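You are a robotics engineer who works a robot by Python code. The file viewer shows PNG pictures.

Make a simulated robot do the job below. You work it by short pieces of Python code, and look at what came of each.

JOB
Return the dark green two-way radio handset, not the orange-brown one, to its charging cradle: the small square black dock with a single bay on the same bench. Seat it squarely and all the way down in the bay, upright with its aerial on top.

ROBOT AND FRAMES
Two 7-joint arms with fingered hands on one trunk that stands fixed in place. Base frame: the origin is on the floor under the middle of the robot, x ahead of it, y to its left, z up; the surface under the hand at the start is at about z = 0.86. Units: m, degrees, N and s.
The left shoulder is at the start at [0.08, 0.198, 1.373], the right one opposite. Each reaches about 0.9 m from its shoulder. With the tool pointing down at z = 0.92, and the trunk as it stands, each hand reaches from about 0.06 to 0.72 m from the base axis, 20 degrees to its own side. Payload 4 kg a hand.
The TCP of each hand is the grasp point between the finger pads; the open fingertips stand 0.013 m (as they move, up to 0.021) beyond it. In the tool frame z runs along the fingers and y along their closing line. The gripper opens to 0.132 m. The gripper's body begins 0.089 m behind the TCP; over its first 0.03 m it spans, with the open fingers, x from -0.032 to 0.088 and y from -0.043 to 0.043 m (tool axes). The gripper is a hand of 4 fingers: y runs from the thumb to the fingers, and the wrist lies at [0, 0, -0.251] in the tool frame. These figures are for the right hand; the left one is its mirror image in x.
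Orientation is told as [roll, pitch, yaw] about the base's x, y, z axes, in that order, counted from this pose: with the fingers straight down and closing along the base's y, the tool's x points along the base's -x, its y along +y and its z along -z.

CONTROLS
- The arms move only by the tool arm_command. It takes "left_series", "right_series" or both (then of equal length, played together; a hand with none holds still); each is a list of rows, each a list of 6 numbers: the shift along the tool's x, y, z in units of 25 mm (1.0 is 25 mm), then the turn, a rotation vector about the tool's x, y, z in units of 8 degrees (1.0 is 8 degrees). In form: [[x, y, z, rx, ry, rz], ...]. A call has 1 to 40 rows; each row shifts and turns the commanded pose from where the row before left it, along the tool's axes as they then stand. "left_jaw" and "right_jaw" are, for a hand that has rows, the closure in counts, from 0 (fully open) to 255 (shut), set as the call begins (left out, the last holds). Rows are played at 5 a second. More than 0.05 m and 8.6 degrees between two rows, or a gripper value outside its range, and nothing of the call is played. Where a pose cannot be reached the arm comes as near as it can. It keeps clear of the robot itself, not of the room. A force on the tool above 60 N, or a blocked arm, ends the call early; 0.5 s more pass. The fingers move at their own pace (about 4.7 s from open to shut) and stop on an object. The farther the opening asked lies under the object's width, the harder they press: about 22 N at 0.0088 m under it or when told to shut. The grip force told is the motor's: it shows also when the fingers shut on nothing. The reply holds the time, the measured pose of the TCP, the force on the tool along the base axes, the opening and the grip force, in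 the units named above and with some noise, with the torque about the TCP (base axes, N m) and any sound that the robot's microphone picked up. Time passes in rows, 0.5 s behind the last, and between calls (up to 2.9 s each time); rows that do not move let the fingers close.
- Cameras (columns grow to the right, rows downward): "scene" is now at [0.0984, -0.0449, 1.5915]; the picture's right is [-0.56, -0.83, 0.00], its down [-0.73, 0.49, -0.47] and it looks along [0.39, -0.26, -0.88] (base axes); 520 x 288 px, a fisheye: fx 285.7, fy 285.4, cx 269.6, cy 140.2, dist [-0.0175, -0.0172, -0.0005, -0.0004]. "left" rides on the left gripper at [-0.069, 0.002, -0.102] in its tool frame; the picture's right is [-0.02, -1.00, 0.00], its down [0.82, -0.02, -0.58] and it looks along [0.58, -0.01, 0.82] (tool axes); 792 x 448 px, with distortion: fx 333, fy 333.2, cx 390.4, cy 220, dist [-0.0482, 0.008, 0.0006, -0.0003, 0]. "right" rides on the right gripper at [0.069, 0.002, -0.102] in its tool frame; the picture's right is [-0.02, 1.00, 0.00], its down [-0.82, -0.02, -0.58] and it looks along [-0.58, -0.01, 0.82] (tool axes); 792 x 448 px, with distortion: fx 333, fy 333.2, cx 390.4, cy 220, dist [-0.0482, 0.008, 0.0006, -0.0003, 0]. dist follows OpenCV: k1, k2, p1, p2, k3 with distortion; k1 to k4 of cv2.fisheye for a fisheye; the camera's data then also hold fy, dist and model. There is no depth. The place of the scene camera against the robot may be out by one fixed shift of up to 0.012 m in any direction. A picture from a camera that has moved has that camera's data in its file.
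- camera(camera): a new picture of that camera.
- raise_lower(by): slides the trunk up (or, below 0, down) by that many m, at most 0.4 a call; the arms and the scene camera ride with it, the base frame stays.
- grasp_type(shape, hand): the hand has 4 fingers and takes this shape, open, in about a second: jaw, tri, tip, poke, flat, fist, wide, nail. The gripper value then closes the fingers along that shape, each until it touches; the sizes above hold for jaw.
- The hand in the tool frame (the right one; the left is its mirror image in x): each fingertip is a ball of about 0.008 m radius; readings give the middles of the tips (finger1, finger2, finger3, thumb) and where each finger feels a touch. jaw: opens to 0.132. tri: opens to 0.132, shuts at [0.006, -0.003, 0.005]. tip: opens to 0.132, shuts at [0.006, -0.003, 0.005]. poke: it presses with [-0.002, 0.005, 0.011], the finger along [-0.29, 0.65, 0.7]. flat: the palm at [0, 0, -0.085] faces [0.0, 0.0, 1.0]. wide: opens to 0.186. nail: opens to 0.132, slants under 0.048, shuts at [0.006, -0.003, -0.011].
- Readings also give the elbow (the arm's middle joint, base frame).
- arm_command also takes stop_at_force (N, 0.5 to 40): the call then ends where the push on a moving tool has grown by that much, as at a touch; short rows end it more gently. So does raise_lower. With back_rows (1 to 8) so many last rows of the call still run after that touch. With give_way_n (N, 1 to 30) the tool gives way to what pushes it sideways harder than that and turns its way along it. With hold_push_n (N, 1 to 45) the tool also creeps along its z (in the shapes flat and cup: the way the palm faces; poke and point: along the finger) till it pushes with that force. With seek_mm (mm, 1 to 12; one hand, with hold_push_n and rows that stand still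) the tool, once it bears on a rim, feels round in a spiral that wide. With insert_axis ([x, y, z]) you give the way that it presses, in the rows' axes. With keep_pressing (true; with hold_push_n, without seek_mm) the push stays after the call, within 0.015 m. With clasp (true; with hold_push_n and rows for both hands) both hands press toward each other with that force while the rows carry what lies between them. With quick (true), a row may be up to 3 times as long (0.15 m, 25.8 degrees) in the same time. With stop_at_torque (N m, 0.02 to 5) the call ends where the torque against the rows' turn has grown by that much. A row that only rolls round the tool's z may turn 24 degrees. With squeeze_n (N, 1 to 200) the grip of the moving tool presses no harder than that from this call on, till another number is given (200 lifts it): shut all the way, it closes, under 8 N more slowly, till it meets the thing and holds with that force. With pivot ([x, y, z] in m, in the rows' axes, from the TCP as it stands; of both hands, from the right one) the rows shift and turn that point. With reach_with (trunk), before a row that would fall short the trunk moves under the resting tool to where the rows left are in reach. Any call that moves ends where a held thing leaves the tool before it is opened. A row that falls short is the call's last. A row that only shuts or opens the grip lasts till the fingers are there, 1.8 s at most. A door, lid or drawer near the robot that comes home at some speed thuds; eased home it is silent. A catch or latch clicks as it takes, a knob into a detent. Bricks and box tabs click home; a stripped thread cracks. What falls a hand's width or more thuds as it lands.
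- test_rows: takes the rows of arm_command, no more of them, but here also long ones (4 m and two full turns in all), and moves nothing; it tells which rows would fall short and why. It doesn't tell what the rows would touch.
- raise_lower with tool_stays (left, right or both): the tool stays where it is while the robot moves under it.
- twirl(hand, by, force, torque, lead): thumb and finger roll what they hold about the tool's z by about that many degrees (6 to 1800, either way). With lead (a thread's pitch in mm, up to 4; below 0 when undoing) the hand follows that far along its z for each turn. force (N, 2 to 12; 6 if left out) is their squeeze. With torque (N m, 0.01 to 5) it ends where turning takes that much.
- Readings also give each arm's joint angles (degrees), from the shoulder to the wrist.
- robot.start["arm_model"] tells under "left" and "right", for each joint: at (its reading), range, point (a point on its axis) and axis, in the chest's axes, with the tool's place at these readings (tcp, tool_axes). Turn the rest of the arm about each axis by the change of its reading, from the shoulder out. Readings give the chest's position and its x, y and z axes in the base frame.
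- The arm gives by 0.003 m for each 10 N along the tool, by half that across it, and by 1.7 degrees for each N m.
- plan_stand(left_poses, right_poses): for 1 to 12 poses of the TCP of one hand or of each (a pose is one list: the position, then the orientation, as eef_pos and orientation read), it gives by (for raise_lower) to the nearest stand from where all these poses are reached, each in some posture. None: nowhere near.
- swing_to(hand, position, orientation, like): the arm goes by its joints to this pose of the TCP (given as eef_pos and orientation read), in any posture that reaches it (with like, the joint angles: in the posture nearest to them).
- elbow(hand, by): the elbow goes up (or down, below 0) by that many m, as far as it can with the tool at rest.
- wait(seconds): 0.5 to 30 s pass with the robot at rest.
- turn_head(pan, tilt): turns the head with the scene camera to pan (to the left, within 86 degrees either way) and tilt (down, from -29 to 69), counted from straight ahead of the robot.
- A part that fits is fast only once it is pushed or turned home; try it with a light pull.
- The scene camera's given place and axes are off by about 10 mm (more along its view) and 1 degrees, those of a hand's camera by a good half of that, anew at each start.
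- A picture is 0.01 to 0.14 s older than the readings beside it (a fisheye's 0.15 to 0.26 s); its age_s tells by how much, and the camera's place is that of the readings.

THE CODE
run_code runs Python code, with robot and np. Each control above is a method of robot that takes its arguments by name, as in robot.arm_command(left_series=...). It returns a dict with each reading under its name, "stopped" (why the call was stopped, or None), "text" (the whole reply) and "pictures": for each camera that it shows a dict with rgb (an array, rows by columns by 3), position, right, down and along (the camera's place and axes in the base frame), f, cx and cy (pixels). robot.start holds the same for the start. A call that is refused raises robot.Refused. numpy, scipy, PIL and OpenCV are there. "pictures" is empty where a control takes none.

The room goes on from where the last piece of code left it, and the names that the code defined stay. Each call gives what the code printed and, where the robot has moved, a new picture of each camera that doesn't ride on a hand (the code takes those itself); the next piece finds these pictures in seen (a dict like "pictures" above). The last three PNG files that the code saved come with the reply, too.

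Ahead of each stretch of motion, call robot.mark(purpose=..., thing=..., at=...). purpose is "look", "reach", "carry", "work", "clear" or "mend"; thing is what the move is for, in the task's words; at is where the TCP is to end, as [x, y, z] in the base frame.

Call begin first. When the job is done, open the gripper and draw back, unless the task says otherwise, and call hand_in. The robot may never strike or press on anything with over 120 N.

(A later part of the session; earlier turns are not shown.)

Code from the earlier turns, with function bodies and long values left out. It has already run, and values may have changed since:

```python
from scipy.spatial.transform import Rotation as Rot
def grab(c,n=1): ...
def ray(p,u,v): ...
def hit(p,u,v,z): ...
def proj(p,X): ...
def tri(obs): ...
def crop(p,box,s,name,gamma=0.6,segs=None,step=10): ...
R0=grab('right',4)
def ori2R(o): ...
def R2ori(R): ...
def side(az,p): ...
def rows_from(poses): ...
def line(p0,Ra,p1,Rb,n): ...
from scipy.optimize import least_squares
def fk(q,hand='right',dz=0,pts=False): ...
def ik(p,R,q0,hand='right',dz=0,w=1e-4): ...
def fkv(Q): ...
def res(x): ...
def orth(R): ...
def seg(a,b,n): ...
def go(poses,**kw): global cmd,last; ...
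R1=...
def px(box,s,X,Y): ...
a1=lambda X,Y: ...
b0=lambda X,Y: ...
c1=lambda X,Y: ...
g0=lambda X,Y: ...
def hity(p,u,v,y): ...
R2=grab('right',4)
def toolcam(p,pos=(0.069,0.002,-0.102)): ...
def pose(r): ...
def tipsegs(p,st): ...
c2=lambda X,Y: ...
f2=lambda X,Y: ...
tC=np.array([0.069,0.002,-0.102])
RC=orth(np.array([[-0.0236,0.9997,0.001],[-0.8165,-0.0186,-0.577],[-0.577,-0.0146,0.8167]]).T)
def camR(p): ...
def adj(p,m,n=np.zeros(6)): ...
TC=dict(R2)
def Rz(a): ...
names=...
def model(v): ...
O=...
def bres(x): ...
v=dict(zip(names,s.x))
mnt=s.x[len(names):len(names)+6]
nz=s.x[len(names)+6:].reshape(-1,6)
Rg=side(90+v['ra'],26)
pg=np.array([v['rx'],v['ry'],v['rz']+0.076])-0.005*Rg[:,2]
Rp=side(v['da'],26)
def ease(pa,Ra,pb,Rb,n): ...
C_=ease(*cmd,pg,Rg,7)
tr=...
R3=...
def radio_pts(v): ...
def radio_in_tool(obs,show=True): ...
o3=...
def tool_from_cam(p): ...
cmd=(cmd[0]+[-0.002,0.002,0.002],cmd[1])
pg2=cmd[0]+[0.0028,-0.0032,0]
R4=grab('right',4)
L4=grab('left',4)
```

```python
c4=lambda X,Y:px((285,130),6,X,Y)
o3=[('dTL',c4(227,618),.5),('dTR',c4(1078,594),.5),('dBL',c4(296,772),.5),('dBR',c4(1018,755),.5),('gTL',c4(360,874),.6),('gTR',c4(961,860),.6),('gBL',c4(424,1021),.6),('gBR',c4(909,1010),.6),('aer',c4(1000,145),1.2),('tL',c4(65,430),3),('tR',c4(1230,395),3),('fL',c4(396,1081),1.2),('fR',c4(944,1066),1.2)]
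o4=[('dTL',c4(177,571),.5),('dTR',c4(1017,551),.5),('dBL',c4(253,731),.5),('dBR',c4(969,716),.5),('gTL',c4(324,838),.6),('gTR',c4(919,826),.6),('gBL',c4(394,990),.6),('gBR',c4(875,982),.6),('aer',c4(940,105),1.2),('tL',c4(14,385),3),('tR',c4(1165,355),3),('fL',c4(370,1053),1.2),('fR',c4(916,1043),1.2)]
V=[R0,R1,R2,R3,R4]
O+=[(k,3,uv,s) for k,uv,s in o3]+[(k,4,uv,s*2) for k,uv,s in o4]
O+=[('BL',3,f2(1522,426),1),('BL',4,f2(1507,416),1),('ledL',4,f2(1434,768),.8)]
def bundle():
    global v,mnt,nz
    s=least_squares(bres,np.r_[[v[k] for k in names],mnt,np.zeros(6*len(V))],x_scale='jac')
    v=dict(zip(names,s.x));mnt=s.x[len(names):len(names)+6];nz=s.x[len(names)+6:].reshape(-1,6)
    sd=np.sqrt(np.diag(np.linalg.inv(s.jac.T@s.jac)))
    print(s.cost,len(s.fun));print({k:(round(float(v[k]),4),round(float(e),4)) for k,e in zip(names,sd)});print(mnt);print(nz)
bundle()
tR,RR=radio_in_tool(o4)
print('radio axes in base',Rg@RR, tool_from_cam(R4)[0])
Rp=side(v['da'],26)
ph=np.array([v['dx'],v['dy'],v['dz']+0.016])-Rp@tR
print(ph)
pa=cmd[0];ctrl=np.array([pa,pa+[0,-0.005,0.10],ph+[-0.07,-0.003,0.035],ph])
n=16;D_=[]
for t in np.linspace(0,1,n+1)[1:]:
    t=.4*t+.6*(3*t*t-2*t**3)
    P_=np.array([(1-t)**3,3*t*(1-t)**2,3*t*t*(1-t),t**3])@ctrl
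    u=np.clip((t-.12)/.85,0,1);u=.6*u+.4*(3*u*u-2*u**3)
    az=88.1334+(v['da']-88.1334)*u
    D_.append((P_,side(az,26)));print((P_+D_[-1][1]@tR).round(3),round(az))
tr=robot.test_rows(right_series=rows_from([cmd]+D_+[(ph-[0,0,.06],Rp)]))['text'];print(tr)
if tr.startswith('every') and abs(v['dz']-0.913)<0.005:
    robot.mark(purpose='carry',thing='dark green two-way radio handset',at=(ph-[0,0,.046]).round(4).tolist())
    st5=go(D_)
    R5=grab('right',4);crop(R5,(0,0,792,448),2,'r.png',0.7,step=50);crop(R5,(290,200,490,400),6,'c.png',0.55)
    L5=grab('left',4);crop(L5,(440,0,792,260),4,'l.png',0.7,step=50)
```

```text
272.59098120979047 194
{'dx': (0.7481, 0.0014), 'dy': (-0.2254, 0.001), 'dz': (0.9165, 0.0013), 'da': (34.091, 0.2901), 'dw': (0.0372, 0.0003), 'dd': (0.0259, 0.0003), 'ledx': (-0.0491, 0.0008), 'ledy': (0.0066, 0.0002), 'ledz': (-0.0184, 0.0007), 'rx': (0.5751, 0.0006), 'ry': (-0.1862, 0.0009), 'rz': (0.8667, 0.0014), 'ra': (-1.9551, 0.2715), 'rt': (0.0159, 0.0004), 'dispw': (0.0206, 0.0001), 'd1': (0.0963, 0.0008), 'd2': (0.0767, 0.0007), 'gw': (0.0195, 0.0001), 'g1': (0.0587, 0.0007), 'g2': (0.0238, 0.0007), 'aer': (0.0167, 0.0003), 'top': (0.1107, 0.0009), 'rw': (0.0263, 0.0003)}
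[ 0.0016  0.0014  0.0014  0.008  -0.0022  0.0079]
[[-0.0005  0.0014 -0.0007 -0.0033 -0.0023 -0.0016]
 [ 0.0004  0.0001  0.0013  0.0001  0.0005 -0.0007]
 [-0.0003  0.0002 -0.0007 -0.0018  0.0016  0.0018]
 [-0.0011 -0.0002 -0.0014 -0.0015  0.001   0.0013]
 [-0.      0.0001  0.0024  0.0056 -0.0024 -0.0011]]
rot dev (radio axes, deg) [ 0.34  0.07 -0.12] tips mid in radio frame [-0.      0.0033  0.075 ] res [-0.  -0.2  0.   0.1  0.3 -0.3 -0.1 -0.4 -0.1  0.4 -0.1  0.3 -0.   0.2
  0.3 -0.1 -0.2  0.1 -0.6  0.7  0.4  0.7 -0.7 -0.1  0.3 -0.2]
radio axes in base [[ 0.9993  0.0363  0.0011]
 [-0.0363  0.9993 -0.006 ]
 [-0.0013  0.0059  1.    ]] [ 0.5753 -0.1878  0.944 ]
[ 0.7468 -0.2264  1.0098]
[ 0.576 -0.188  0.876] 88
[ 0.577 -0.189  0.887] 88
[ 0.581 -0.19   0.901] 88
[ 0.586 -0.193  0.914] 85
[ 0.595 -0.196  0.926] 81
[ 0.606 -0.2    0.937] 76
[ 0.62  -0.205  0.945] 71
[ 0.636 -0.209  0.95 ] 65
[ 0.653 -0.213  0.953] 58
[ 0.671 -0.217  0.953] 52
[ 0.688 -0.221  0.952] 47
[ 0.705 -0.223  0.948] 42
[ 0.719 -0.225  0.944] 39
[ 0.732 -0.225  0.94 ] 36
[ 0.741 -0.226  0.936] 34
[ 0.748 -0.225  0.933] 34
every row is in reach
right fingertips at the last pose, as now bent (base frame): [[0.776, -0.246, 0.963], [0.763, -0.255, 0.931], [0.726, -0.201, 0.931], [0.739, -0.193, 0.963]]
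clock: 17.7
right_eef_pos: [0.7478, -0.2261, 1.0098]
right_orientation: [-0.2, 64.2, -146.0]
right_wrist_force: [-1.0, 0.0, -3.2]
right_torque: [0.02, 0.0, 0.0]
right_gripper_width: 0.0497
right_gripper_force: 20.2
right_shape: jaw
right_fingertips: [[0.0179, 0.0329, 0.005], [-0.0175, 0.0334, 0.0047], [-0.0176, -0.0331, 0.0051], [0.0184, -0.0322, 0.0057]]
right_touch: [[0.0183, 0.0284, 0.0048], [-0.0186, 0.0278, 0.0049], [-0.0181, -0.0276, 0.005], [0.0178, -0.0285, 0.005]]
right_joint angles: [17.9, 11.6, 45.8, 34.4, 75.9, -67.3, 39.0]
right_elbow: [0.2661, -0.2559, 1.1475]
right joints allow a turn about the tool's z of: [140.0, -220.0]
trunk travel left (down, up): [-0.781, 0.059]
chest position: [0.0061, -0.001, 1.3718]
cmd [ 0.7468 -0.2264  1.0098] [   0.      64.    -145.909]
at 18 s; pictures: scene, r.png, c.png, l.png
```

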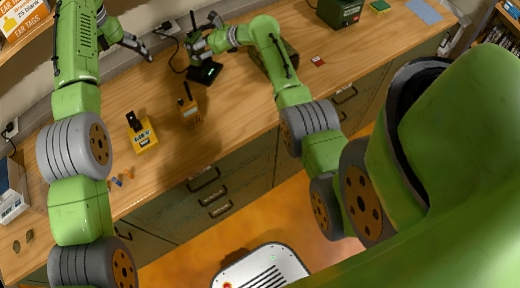

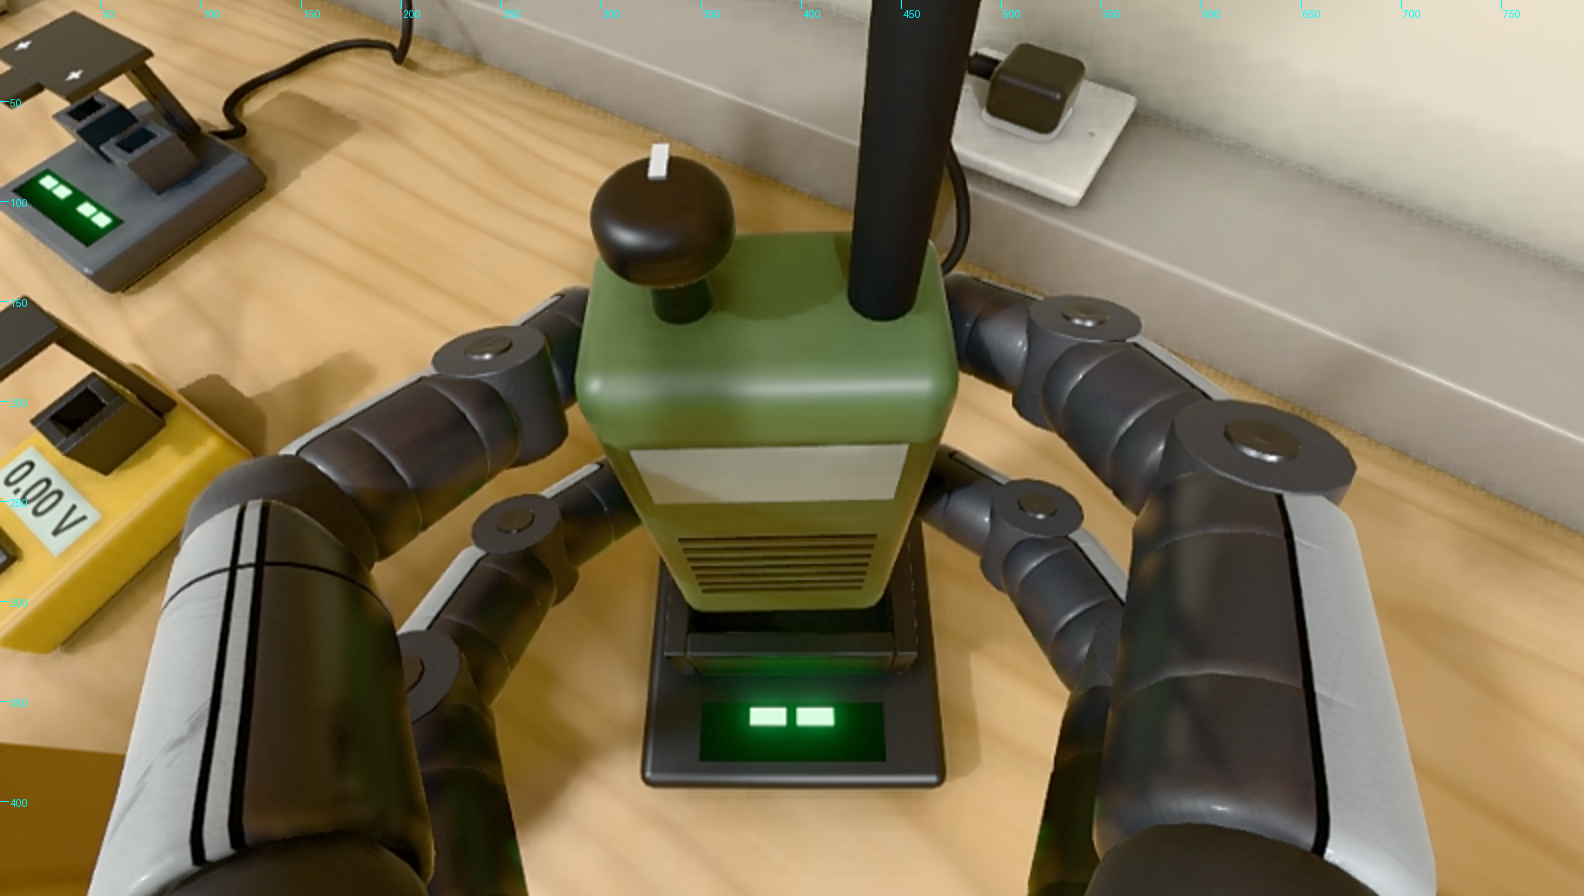

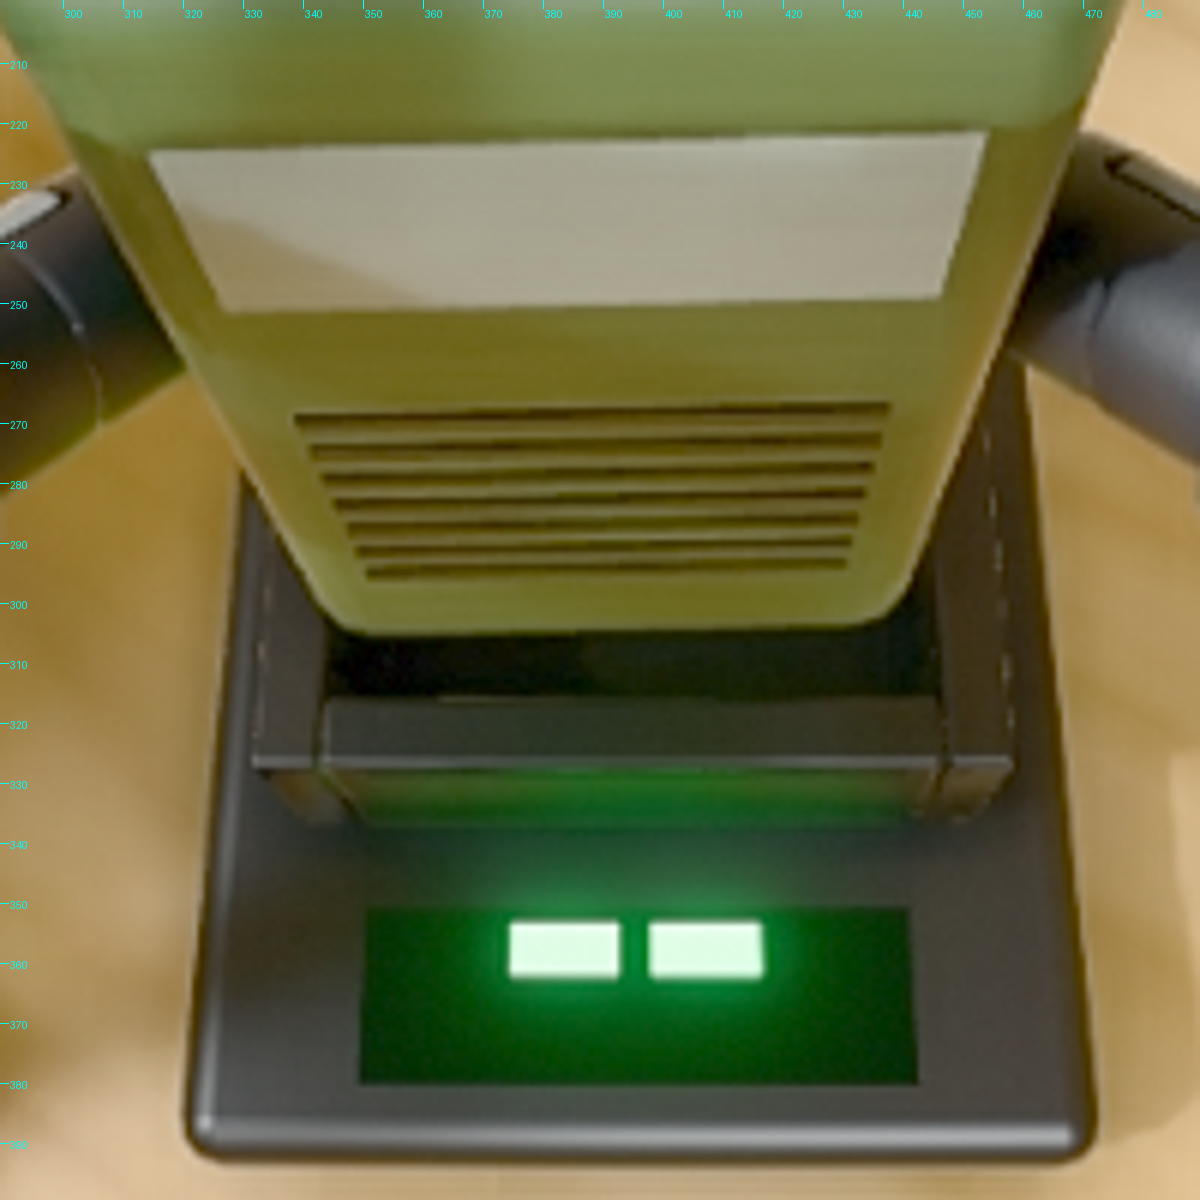

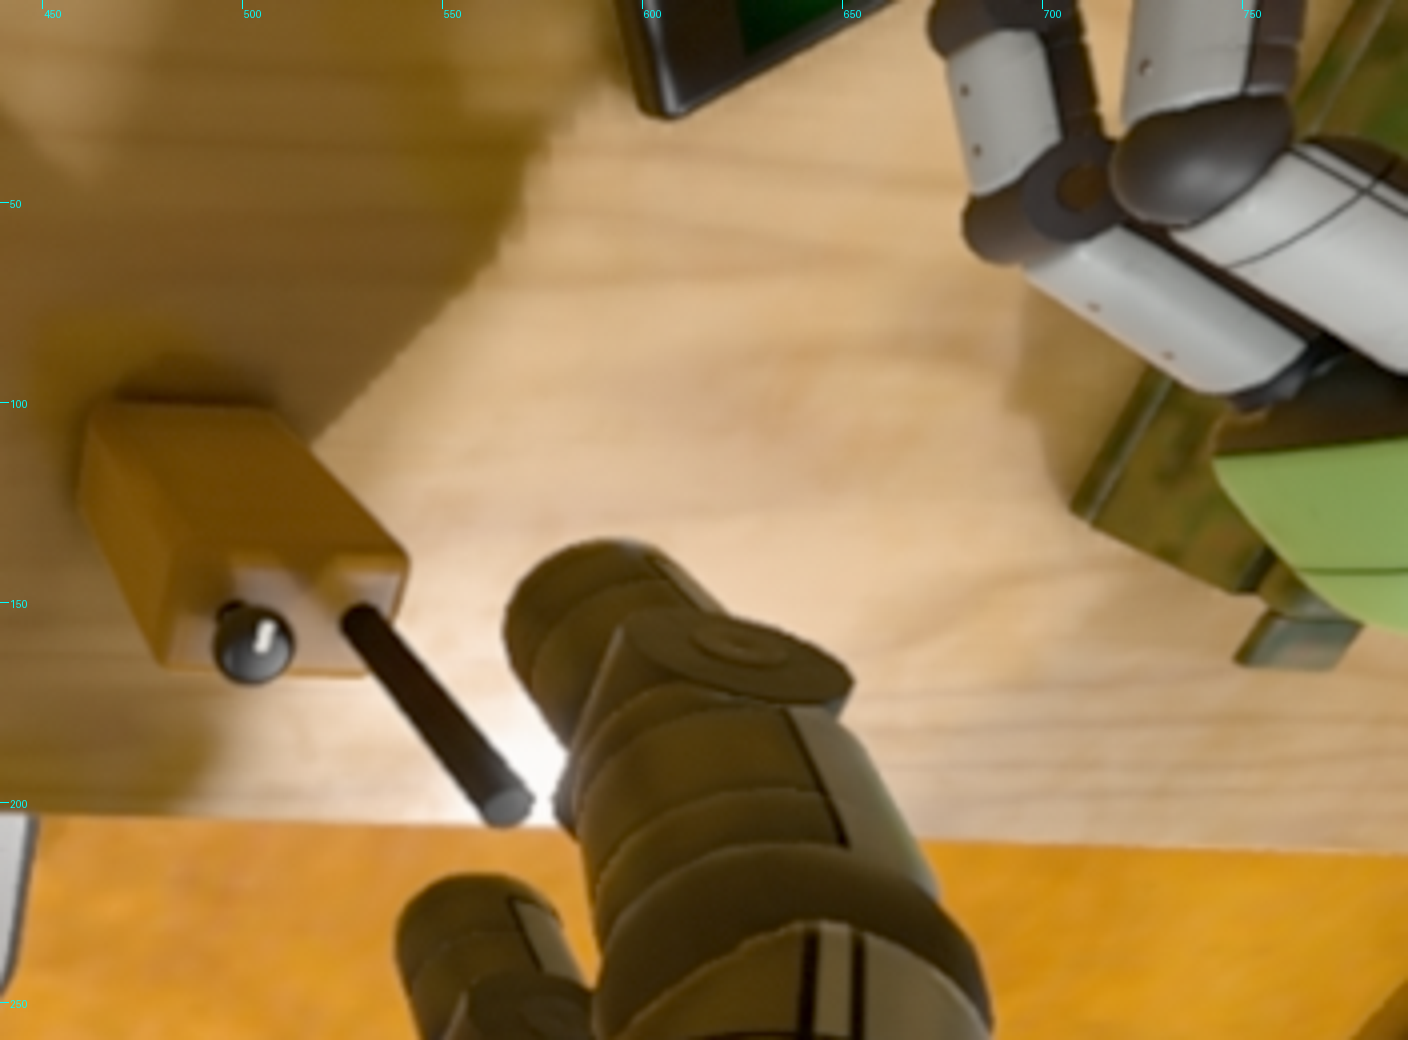

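```python
c5=lambda X,Y:px((290,200),6,X,Y)
O=[(('ledR',)+o[1:] if (o[0]=='ledL' and o[1]==4) else o) for o in O]
V=[R0,R1,R2,R3,R4,R5]
O+=[('FL',5,c5(251,767),.5),('FR',5,c5(1014,765),.5),('ledL',5,c5(565,950),.4),('ledR',5,c5(706,950),.4)]
bundle()
o5=[('dTL',c5(149,152),.5),('dTR',c5(989,132),.5),('dBL',c5(225,312),.5),('dBR',c5(940,297),.5),('gTL',c5(295,419),.6),('gTR',c5(890,407),.6),('gBL',c5(366,573),.6),('gBR',c5(846,563),.6),('aer',c4(941,106),1.2),('fL',c5(342,635),1.2),('fR',c5(888,625),1.2)]
tR,RR=radio_in_tool(o5)
def radio_vs_dock(i,tR,RR):
    Cw=adj(V[i],mnt,nz[i]);T=adj(TC,mnt)
    Rt=camR(Cw)@camR(T).T;pt=Cw['position']-Rt@T['position']
    Rd=Rz(v['da']-90);d=np.array([v['dx'],v['dy'],v['dz']])
    off=Rd.T@(pt+Rt@tR-d);rv=Rot.from_matrix(Rd.T@Rt@RR).as_rotvec(degrees=True)
    print('tool',pt,R2ori(Rt),'\nradio foot vs rim centre (right, back, up)',off,'rot',rv)
    return off,rv,Rd,Cw
off,rv,Rd,Cw=radio_vs_dock(5,tR,RR)
d=np.array([v['dx'],v['dy'],v['dz']])
print('inner',[Rd.T@(hit(Cw,*c5(*q),v['dz'])-d) for q in [(325,698),(940,698)]])
C1=adj(R1,mnt,nz[1]);print([Rd.T@(hit(C1,*a1(*q),v['dz'])-d) for q in [(297,306),(415,100),(907,198),(833,420)]])
```

```text
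23.74711059845506 208
{'dx': (0.7528, 0.001), 'dy': (-0.2228, 0.0008), 'dz': (0.9126, 0.0011), 'da': (32.7656, 0.2605), 'dw': (0.0376, 0.0002), 'dd': (0.0268, 0.0003), 'ledx': (-0.0405, 0.0004), 'ledy': (0.0077, 0.0001), 'ledz': (-0.0305, 0.0005), 'rx': (0.5756, 0.0005), 'ry': (-0.1837, 0.0008), 'rz': (0.8628, 0.0013), 'ra': (-1.9323, 0.2439), 'rt': (0.0165, 0.0004), 'dispw': (0.0211, 0.0001), 'd1': (0.099, 0.0008), 'd2': (0.0788, 0.0007), 'gw': (0.02, 0.0001), 'g1': (0.0602, 0.0007), 'g2': (0.0243, 0.0007), 'aer': (0.017, 0.0003), 'top': (0.1134, 0.0009), 'rw': (0.0268, 0.0002)}
[0.0015 0.0001 0.0009 0.0027 0.0008 0.0084]
[[-0.0002 -0.0003  0.0007  0.0015 -0.0009 -0.0002]
 [ 0.001   0.0002 -0.0001  0.0006  0.0015 -0.0007]
 [ 0.0001  0.0001 -0.0003 -0.0008  0.0003 -0.0004]
 [-0.0008 -0.0004 -0.0007 -0.0003 -0.0004  0.0005]
 [ 0.0001 -0.0007  0.0005  0.     -0.0004  0.0001]
 [-0.0003  0.0002  0.0001 -0.0003 -0.0002  0.0006]]
rot dev (radio axes, deg) [ 0.12 -0.06 -0.23] tips mid in radio frame [-0.0003  0.0014  0.0788] res [-0.1 -0.2 -0.   0.1  0.3 -0.1  0.  -0.3  0.1  0.6 -0.   0.6 -0.1 -0.2
  0.2 -0.  -0.2 -0.1 -0.7 -0.3  0.1 -0.3]
tool [ 0.7476 -0.2239  1.0088] [  -0.3498   63.9972 -146.19  ] 
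radio foot vs rim centre (right, back, up) [-0.0018 -0.0018  0.0153] rot [0.1131 0.0935 1.0628]
inner [array([-0.0307, -0.0201,  0.    ]), array([ 0.0308, -0.0202,  0.    ])]
[array([-0.0314, -0.0202,  0.    ]), array([-0.0305,  0.0204,  0.    ]), array([0.0308, 0.0207, 0.    ]), array([ 0.0308, -0.0191,  0.    ])]
at 18 s; pictures: none, as the robot has not moved
```

```python
pa,Ra=cmd
Rb=Rz(-rv[2])@Ra
pb=pa+Ra@tR-Rb@tR-Rd@np.array([off[0],off[1],0])
E=[((pa+pb)/2-[0,0,.004],Rz(-rv[2]/2)@Ra)]+[(pb-[0,0,h],Rb) for h in (.008,.013,.018,.023,.028,.033,.037,.040,.0425,.0445,.046,.0475,.049,.0505,.052)]
robot.mark(purpose='carry',thing='dark green two-way radio handset into the charging cradle',at=(pb-[0,0,.046]).round(4).tolist())
st6=go(E,stop_at_force=7)
R6=grab('right',4);crop(R6,(0,0,792,448),2,'r.png',0.7,step=50);crop(R6,(290,200,490,400),6,'c.png',0.55)
print(tool_from_cam(R6)[0])
```

```text
clock: 21.6
right_eef_pos: [0.7492, -0.2272, 0.9641]
right_orientation: [-0.3, 64.2, -146.9]
right_wrist_force: [0.9, 0.1, 1.9]
right_torque: [-0.05, -0.04, 0.01]
right_gripper_width: 0.0498
right_gripper_force: 19.9
right_shape: jaw
right_fingertips: [[0.0179, 0.0329, 0.005], [-0.0175, 0.0334, 0.0047], [-0.0176, -0.0331, 0.0051], [0.0184, -0.0322, 0.0057]]
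right_touch: [[0.0174, 0.0279, 0.005], [-0.0183, 0.028, 0.0047], [-0.018, -0.0281, 0.0045], [0.0183, -0.0277, 0.0049]]
right_joint angles: [17.7, 15.3, 37.9, 31.9, 77.8, -61.9, 30.9]
right_elbow: [0.269, -0.2586, 1.1381]
right joints allow a turn about the tool's z of: [150.0, -210.0]
trunk travel left (down, up): [-0.781, 0.059]
chest position: [0.0053, -0.0008, 1.3701]
stopped in row 16 (right hand): the force on the tool changed by as much as was asked; the commanded pose now lies on the row's line, as far along as the tool got
cmd [ 0.7492 -0.2269  0.9578] [   0.       64.     -146.9718]
[ 0.7498 -0.2255  0.9636]
at 22 s; pictures: scene, r.png, c.png
```

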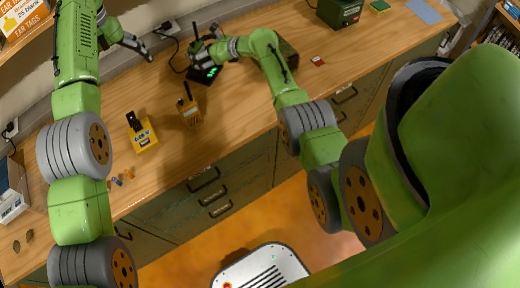

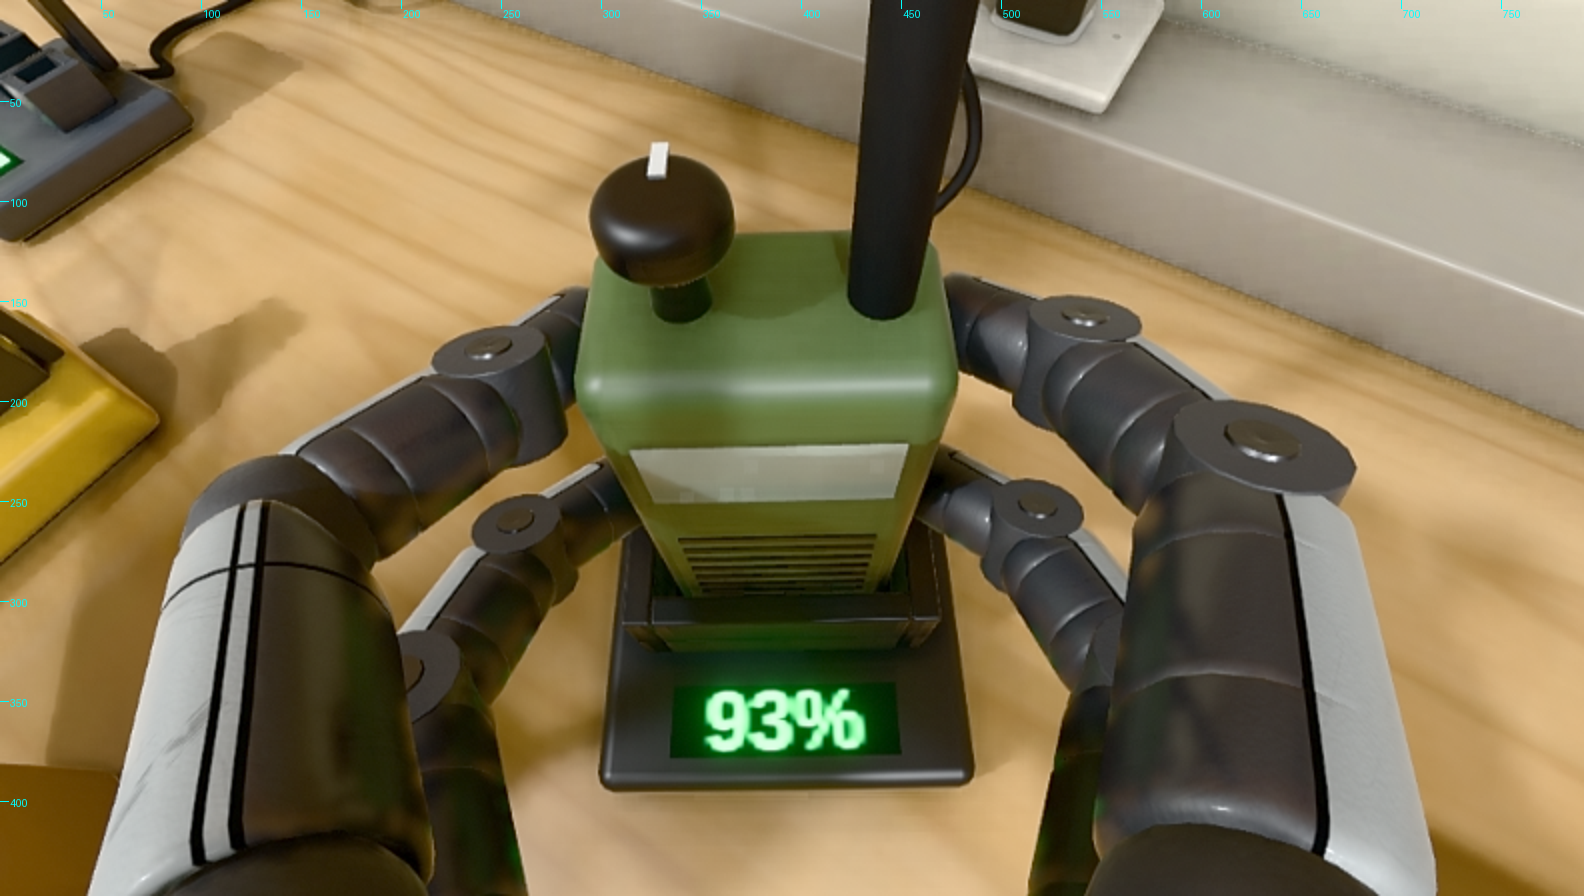

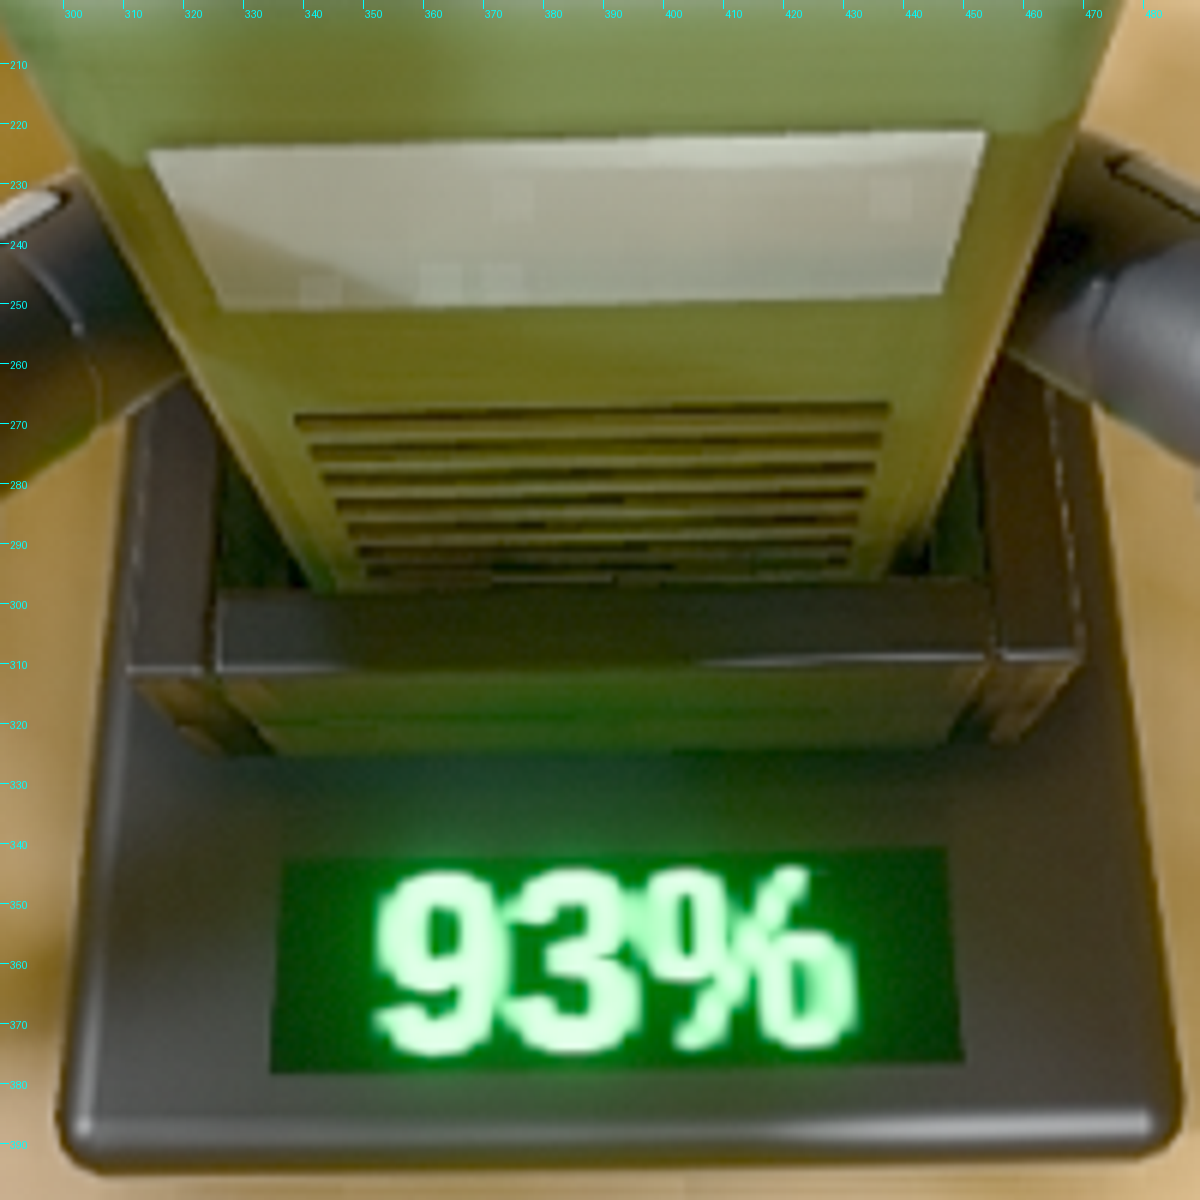

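```python
cmd=(np.array([0.7492,-0.2269,0.9635]),cmd[1])
pa,Ra=cmd;pe=pa-0.11*Ra[:,2]+[0,0,0.02]
F=[(pa,Ra)]*4+ease(pa,Ra,pe,Ra,9)
tr=robot.test_rows(right_series=rows_from([cmd]+F))['text'];print(tr)
if tr.startswith('every'):
    robot.mark(purpose='clear',thing='dark green two-way radio handset',at=pe.round(4).tolist())
    st7=go(F,right_jaw=0)
    R7=grab('right',4);crop(R7,(0,0,792,448),2,'r.png',0.7,step=50);crop(R7,(310,20,470,270),5,'c.png',0.55)
    S7=grab('scene',6);crop(S7,(100,0,380,200),5,'a.png',0.8,step=50)
```

```text
every row is in reach
right fingertips at the last pose, as now bent (base frame): [[0.695, -0.302, 1.045], [0.682, -0.31, 1.013], [0.646, -0.255, 1.013], [0.66, -0.247, 1.045]]
clock: 27.1
right_eef_pos: [0.6658, -0.2813, 1.0303]
right_orientation: [-0.3, 64.0, -147.2]
right_wrist_force: [-0.1, 0.0, -0.4]
right_torque: [0.0, 0.02, -0.01]
right_gripper_width: 0.1317
right_gripper_force: 0.0
right_shape: jaw
right_fingertips: [[0.0181, 0.0744, 0.0059], [-0.0181, 0.073, 0.0042], [-0.0183, -0.0737, 0.0055], [0.0177, -0.0741, 0.0049]]
right_joint angles: [27.7, -6.1, 58.8, 46.2, 80.8, -81.1, 45.3]
right_elbow: [0.2014, -0.2635, 1.1294]
right joints allow a turn about the tool's z of: [140.0, -230.0]
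trunk travel left (down, up): [-0.781, 0.059]
chest position: [0.0049, -0.001, 1.3701]
cmd [ 0.6663 -0.2808  1.0317] [   0.       64.     -146.9718]
at 27 s; pictures: scene, r.png, c.png, a.png
```

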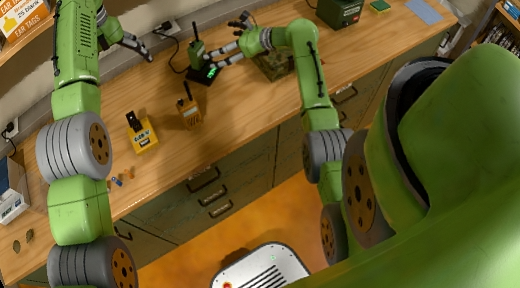

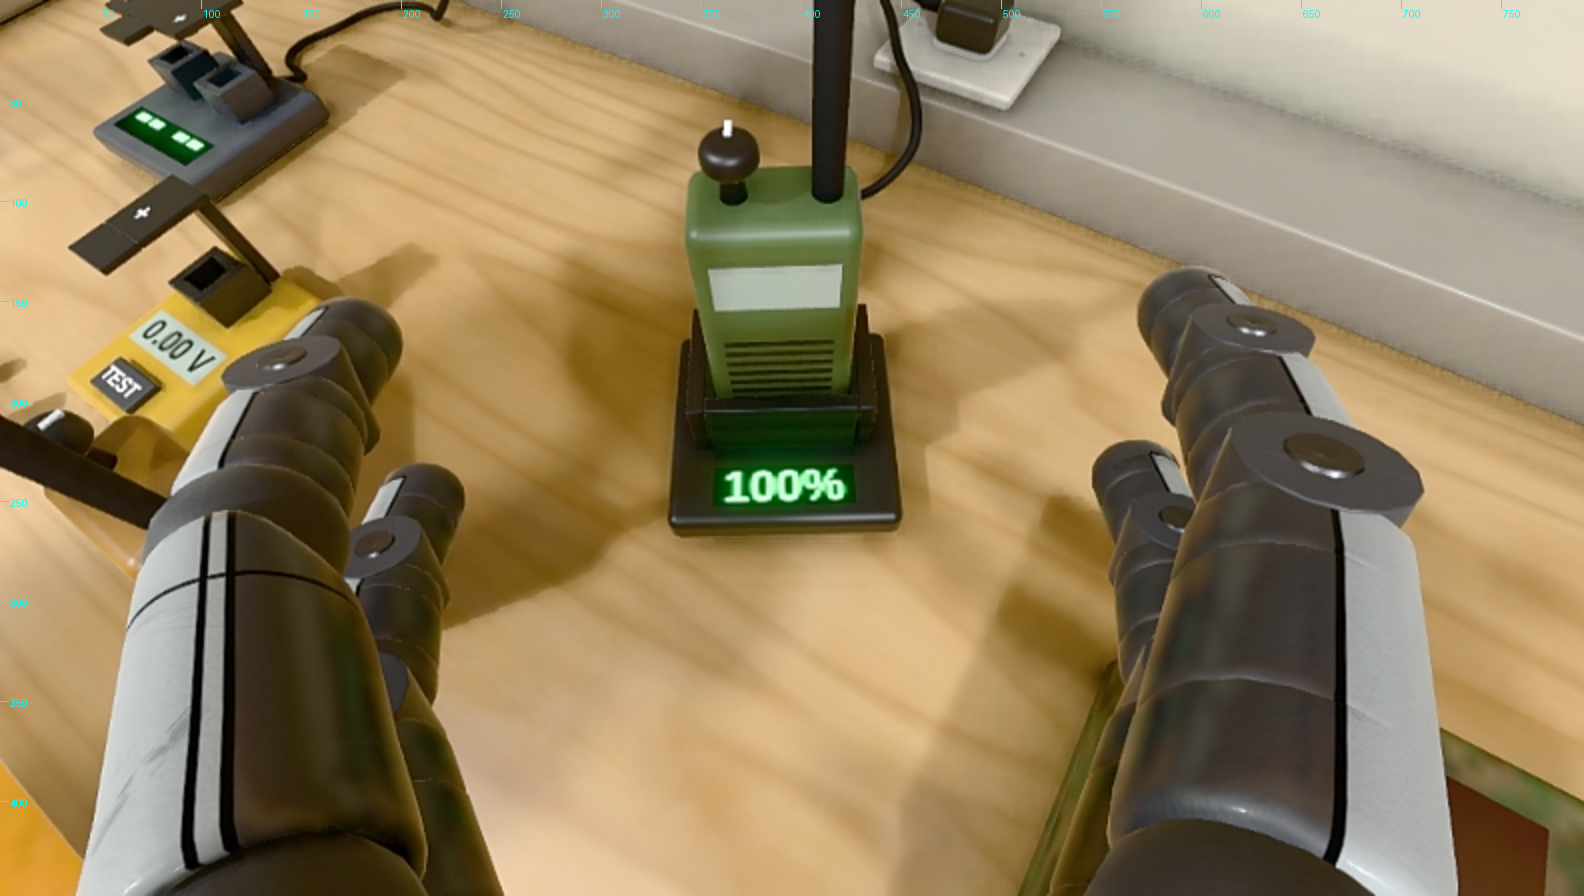

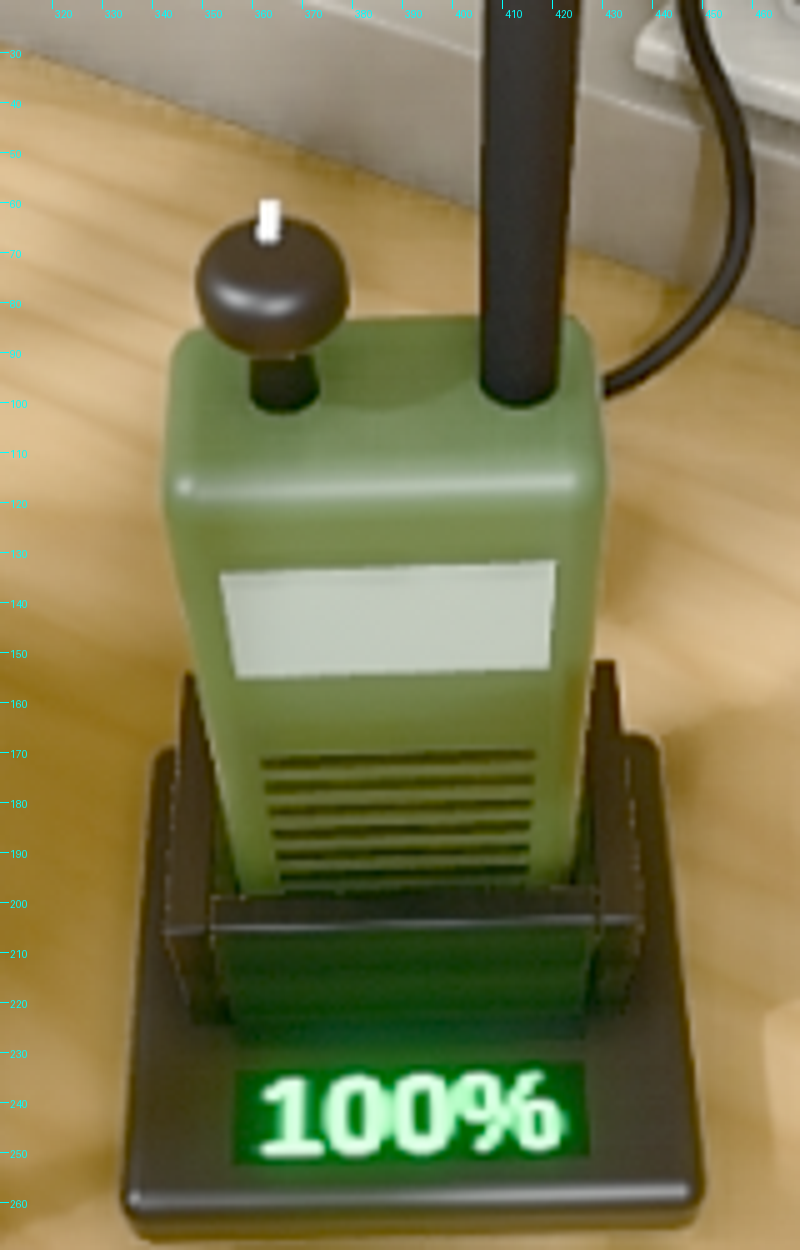

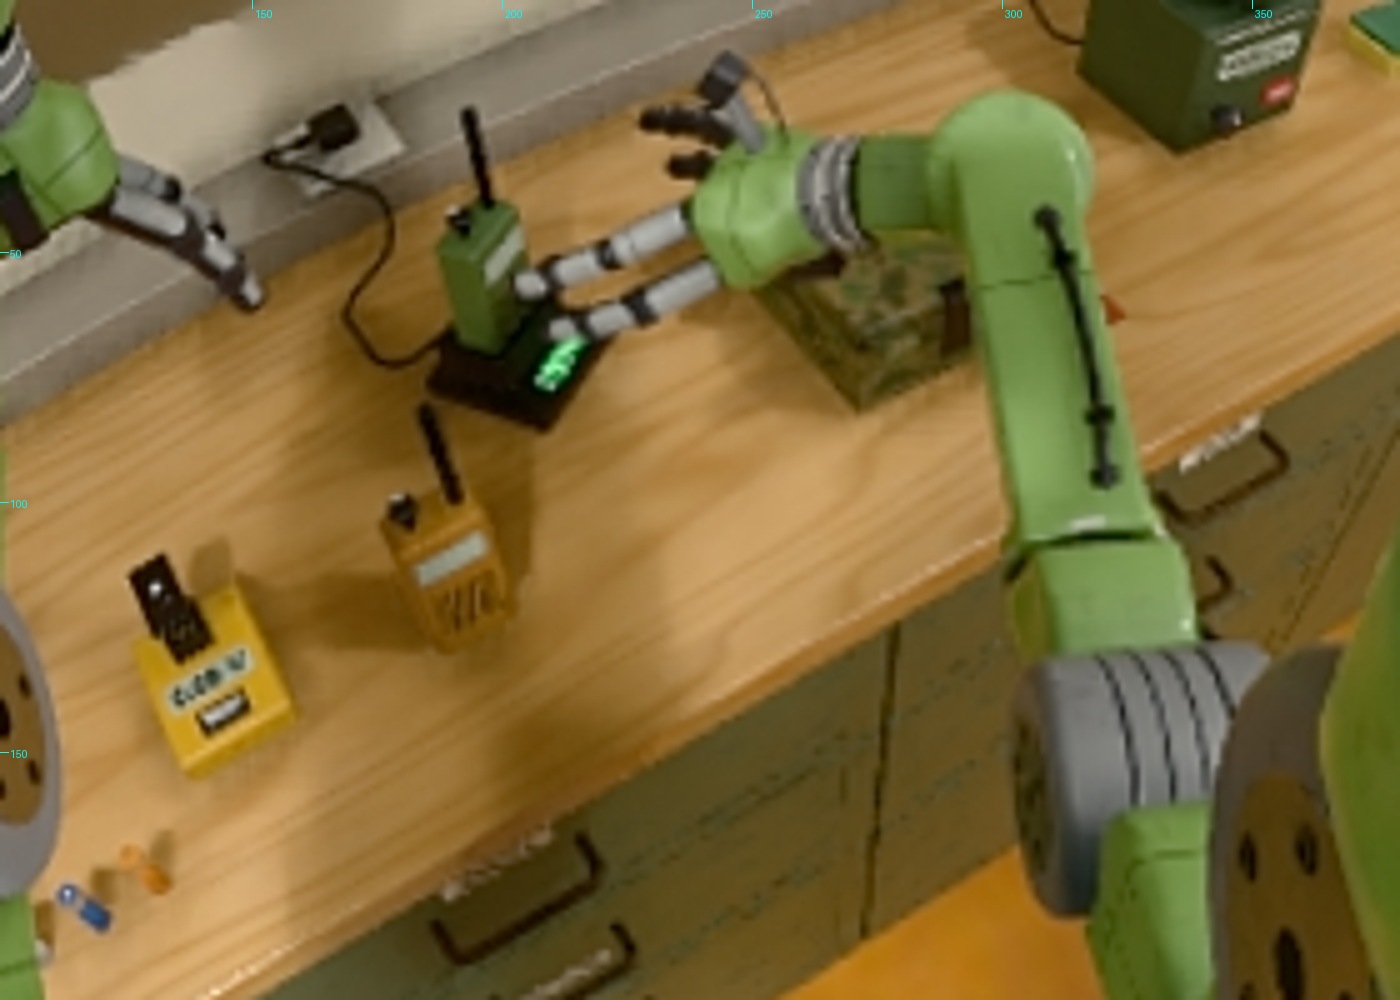

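Request:
hand_in()

```text
Handed in.
```

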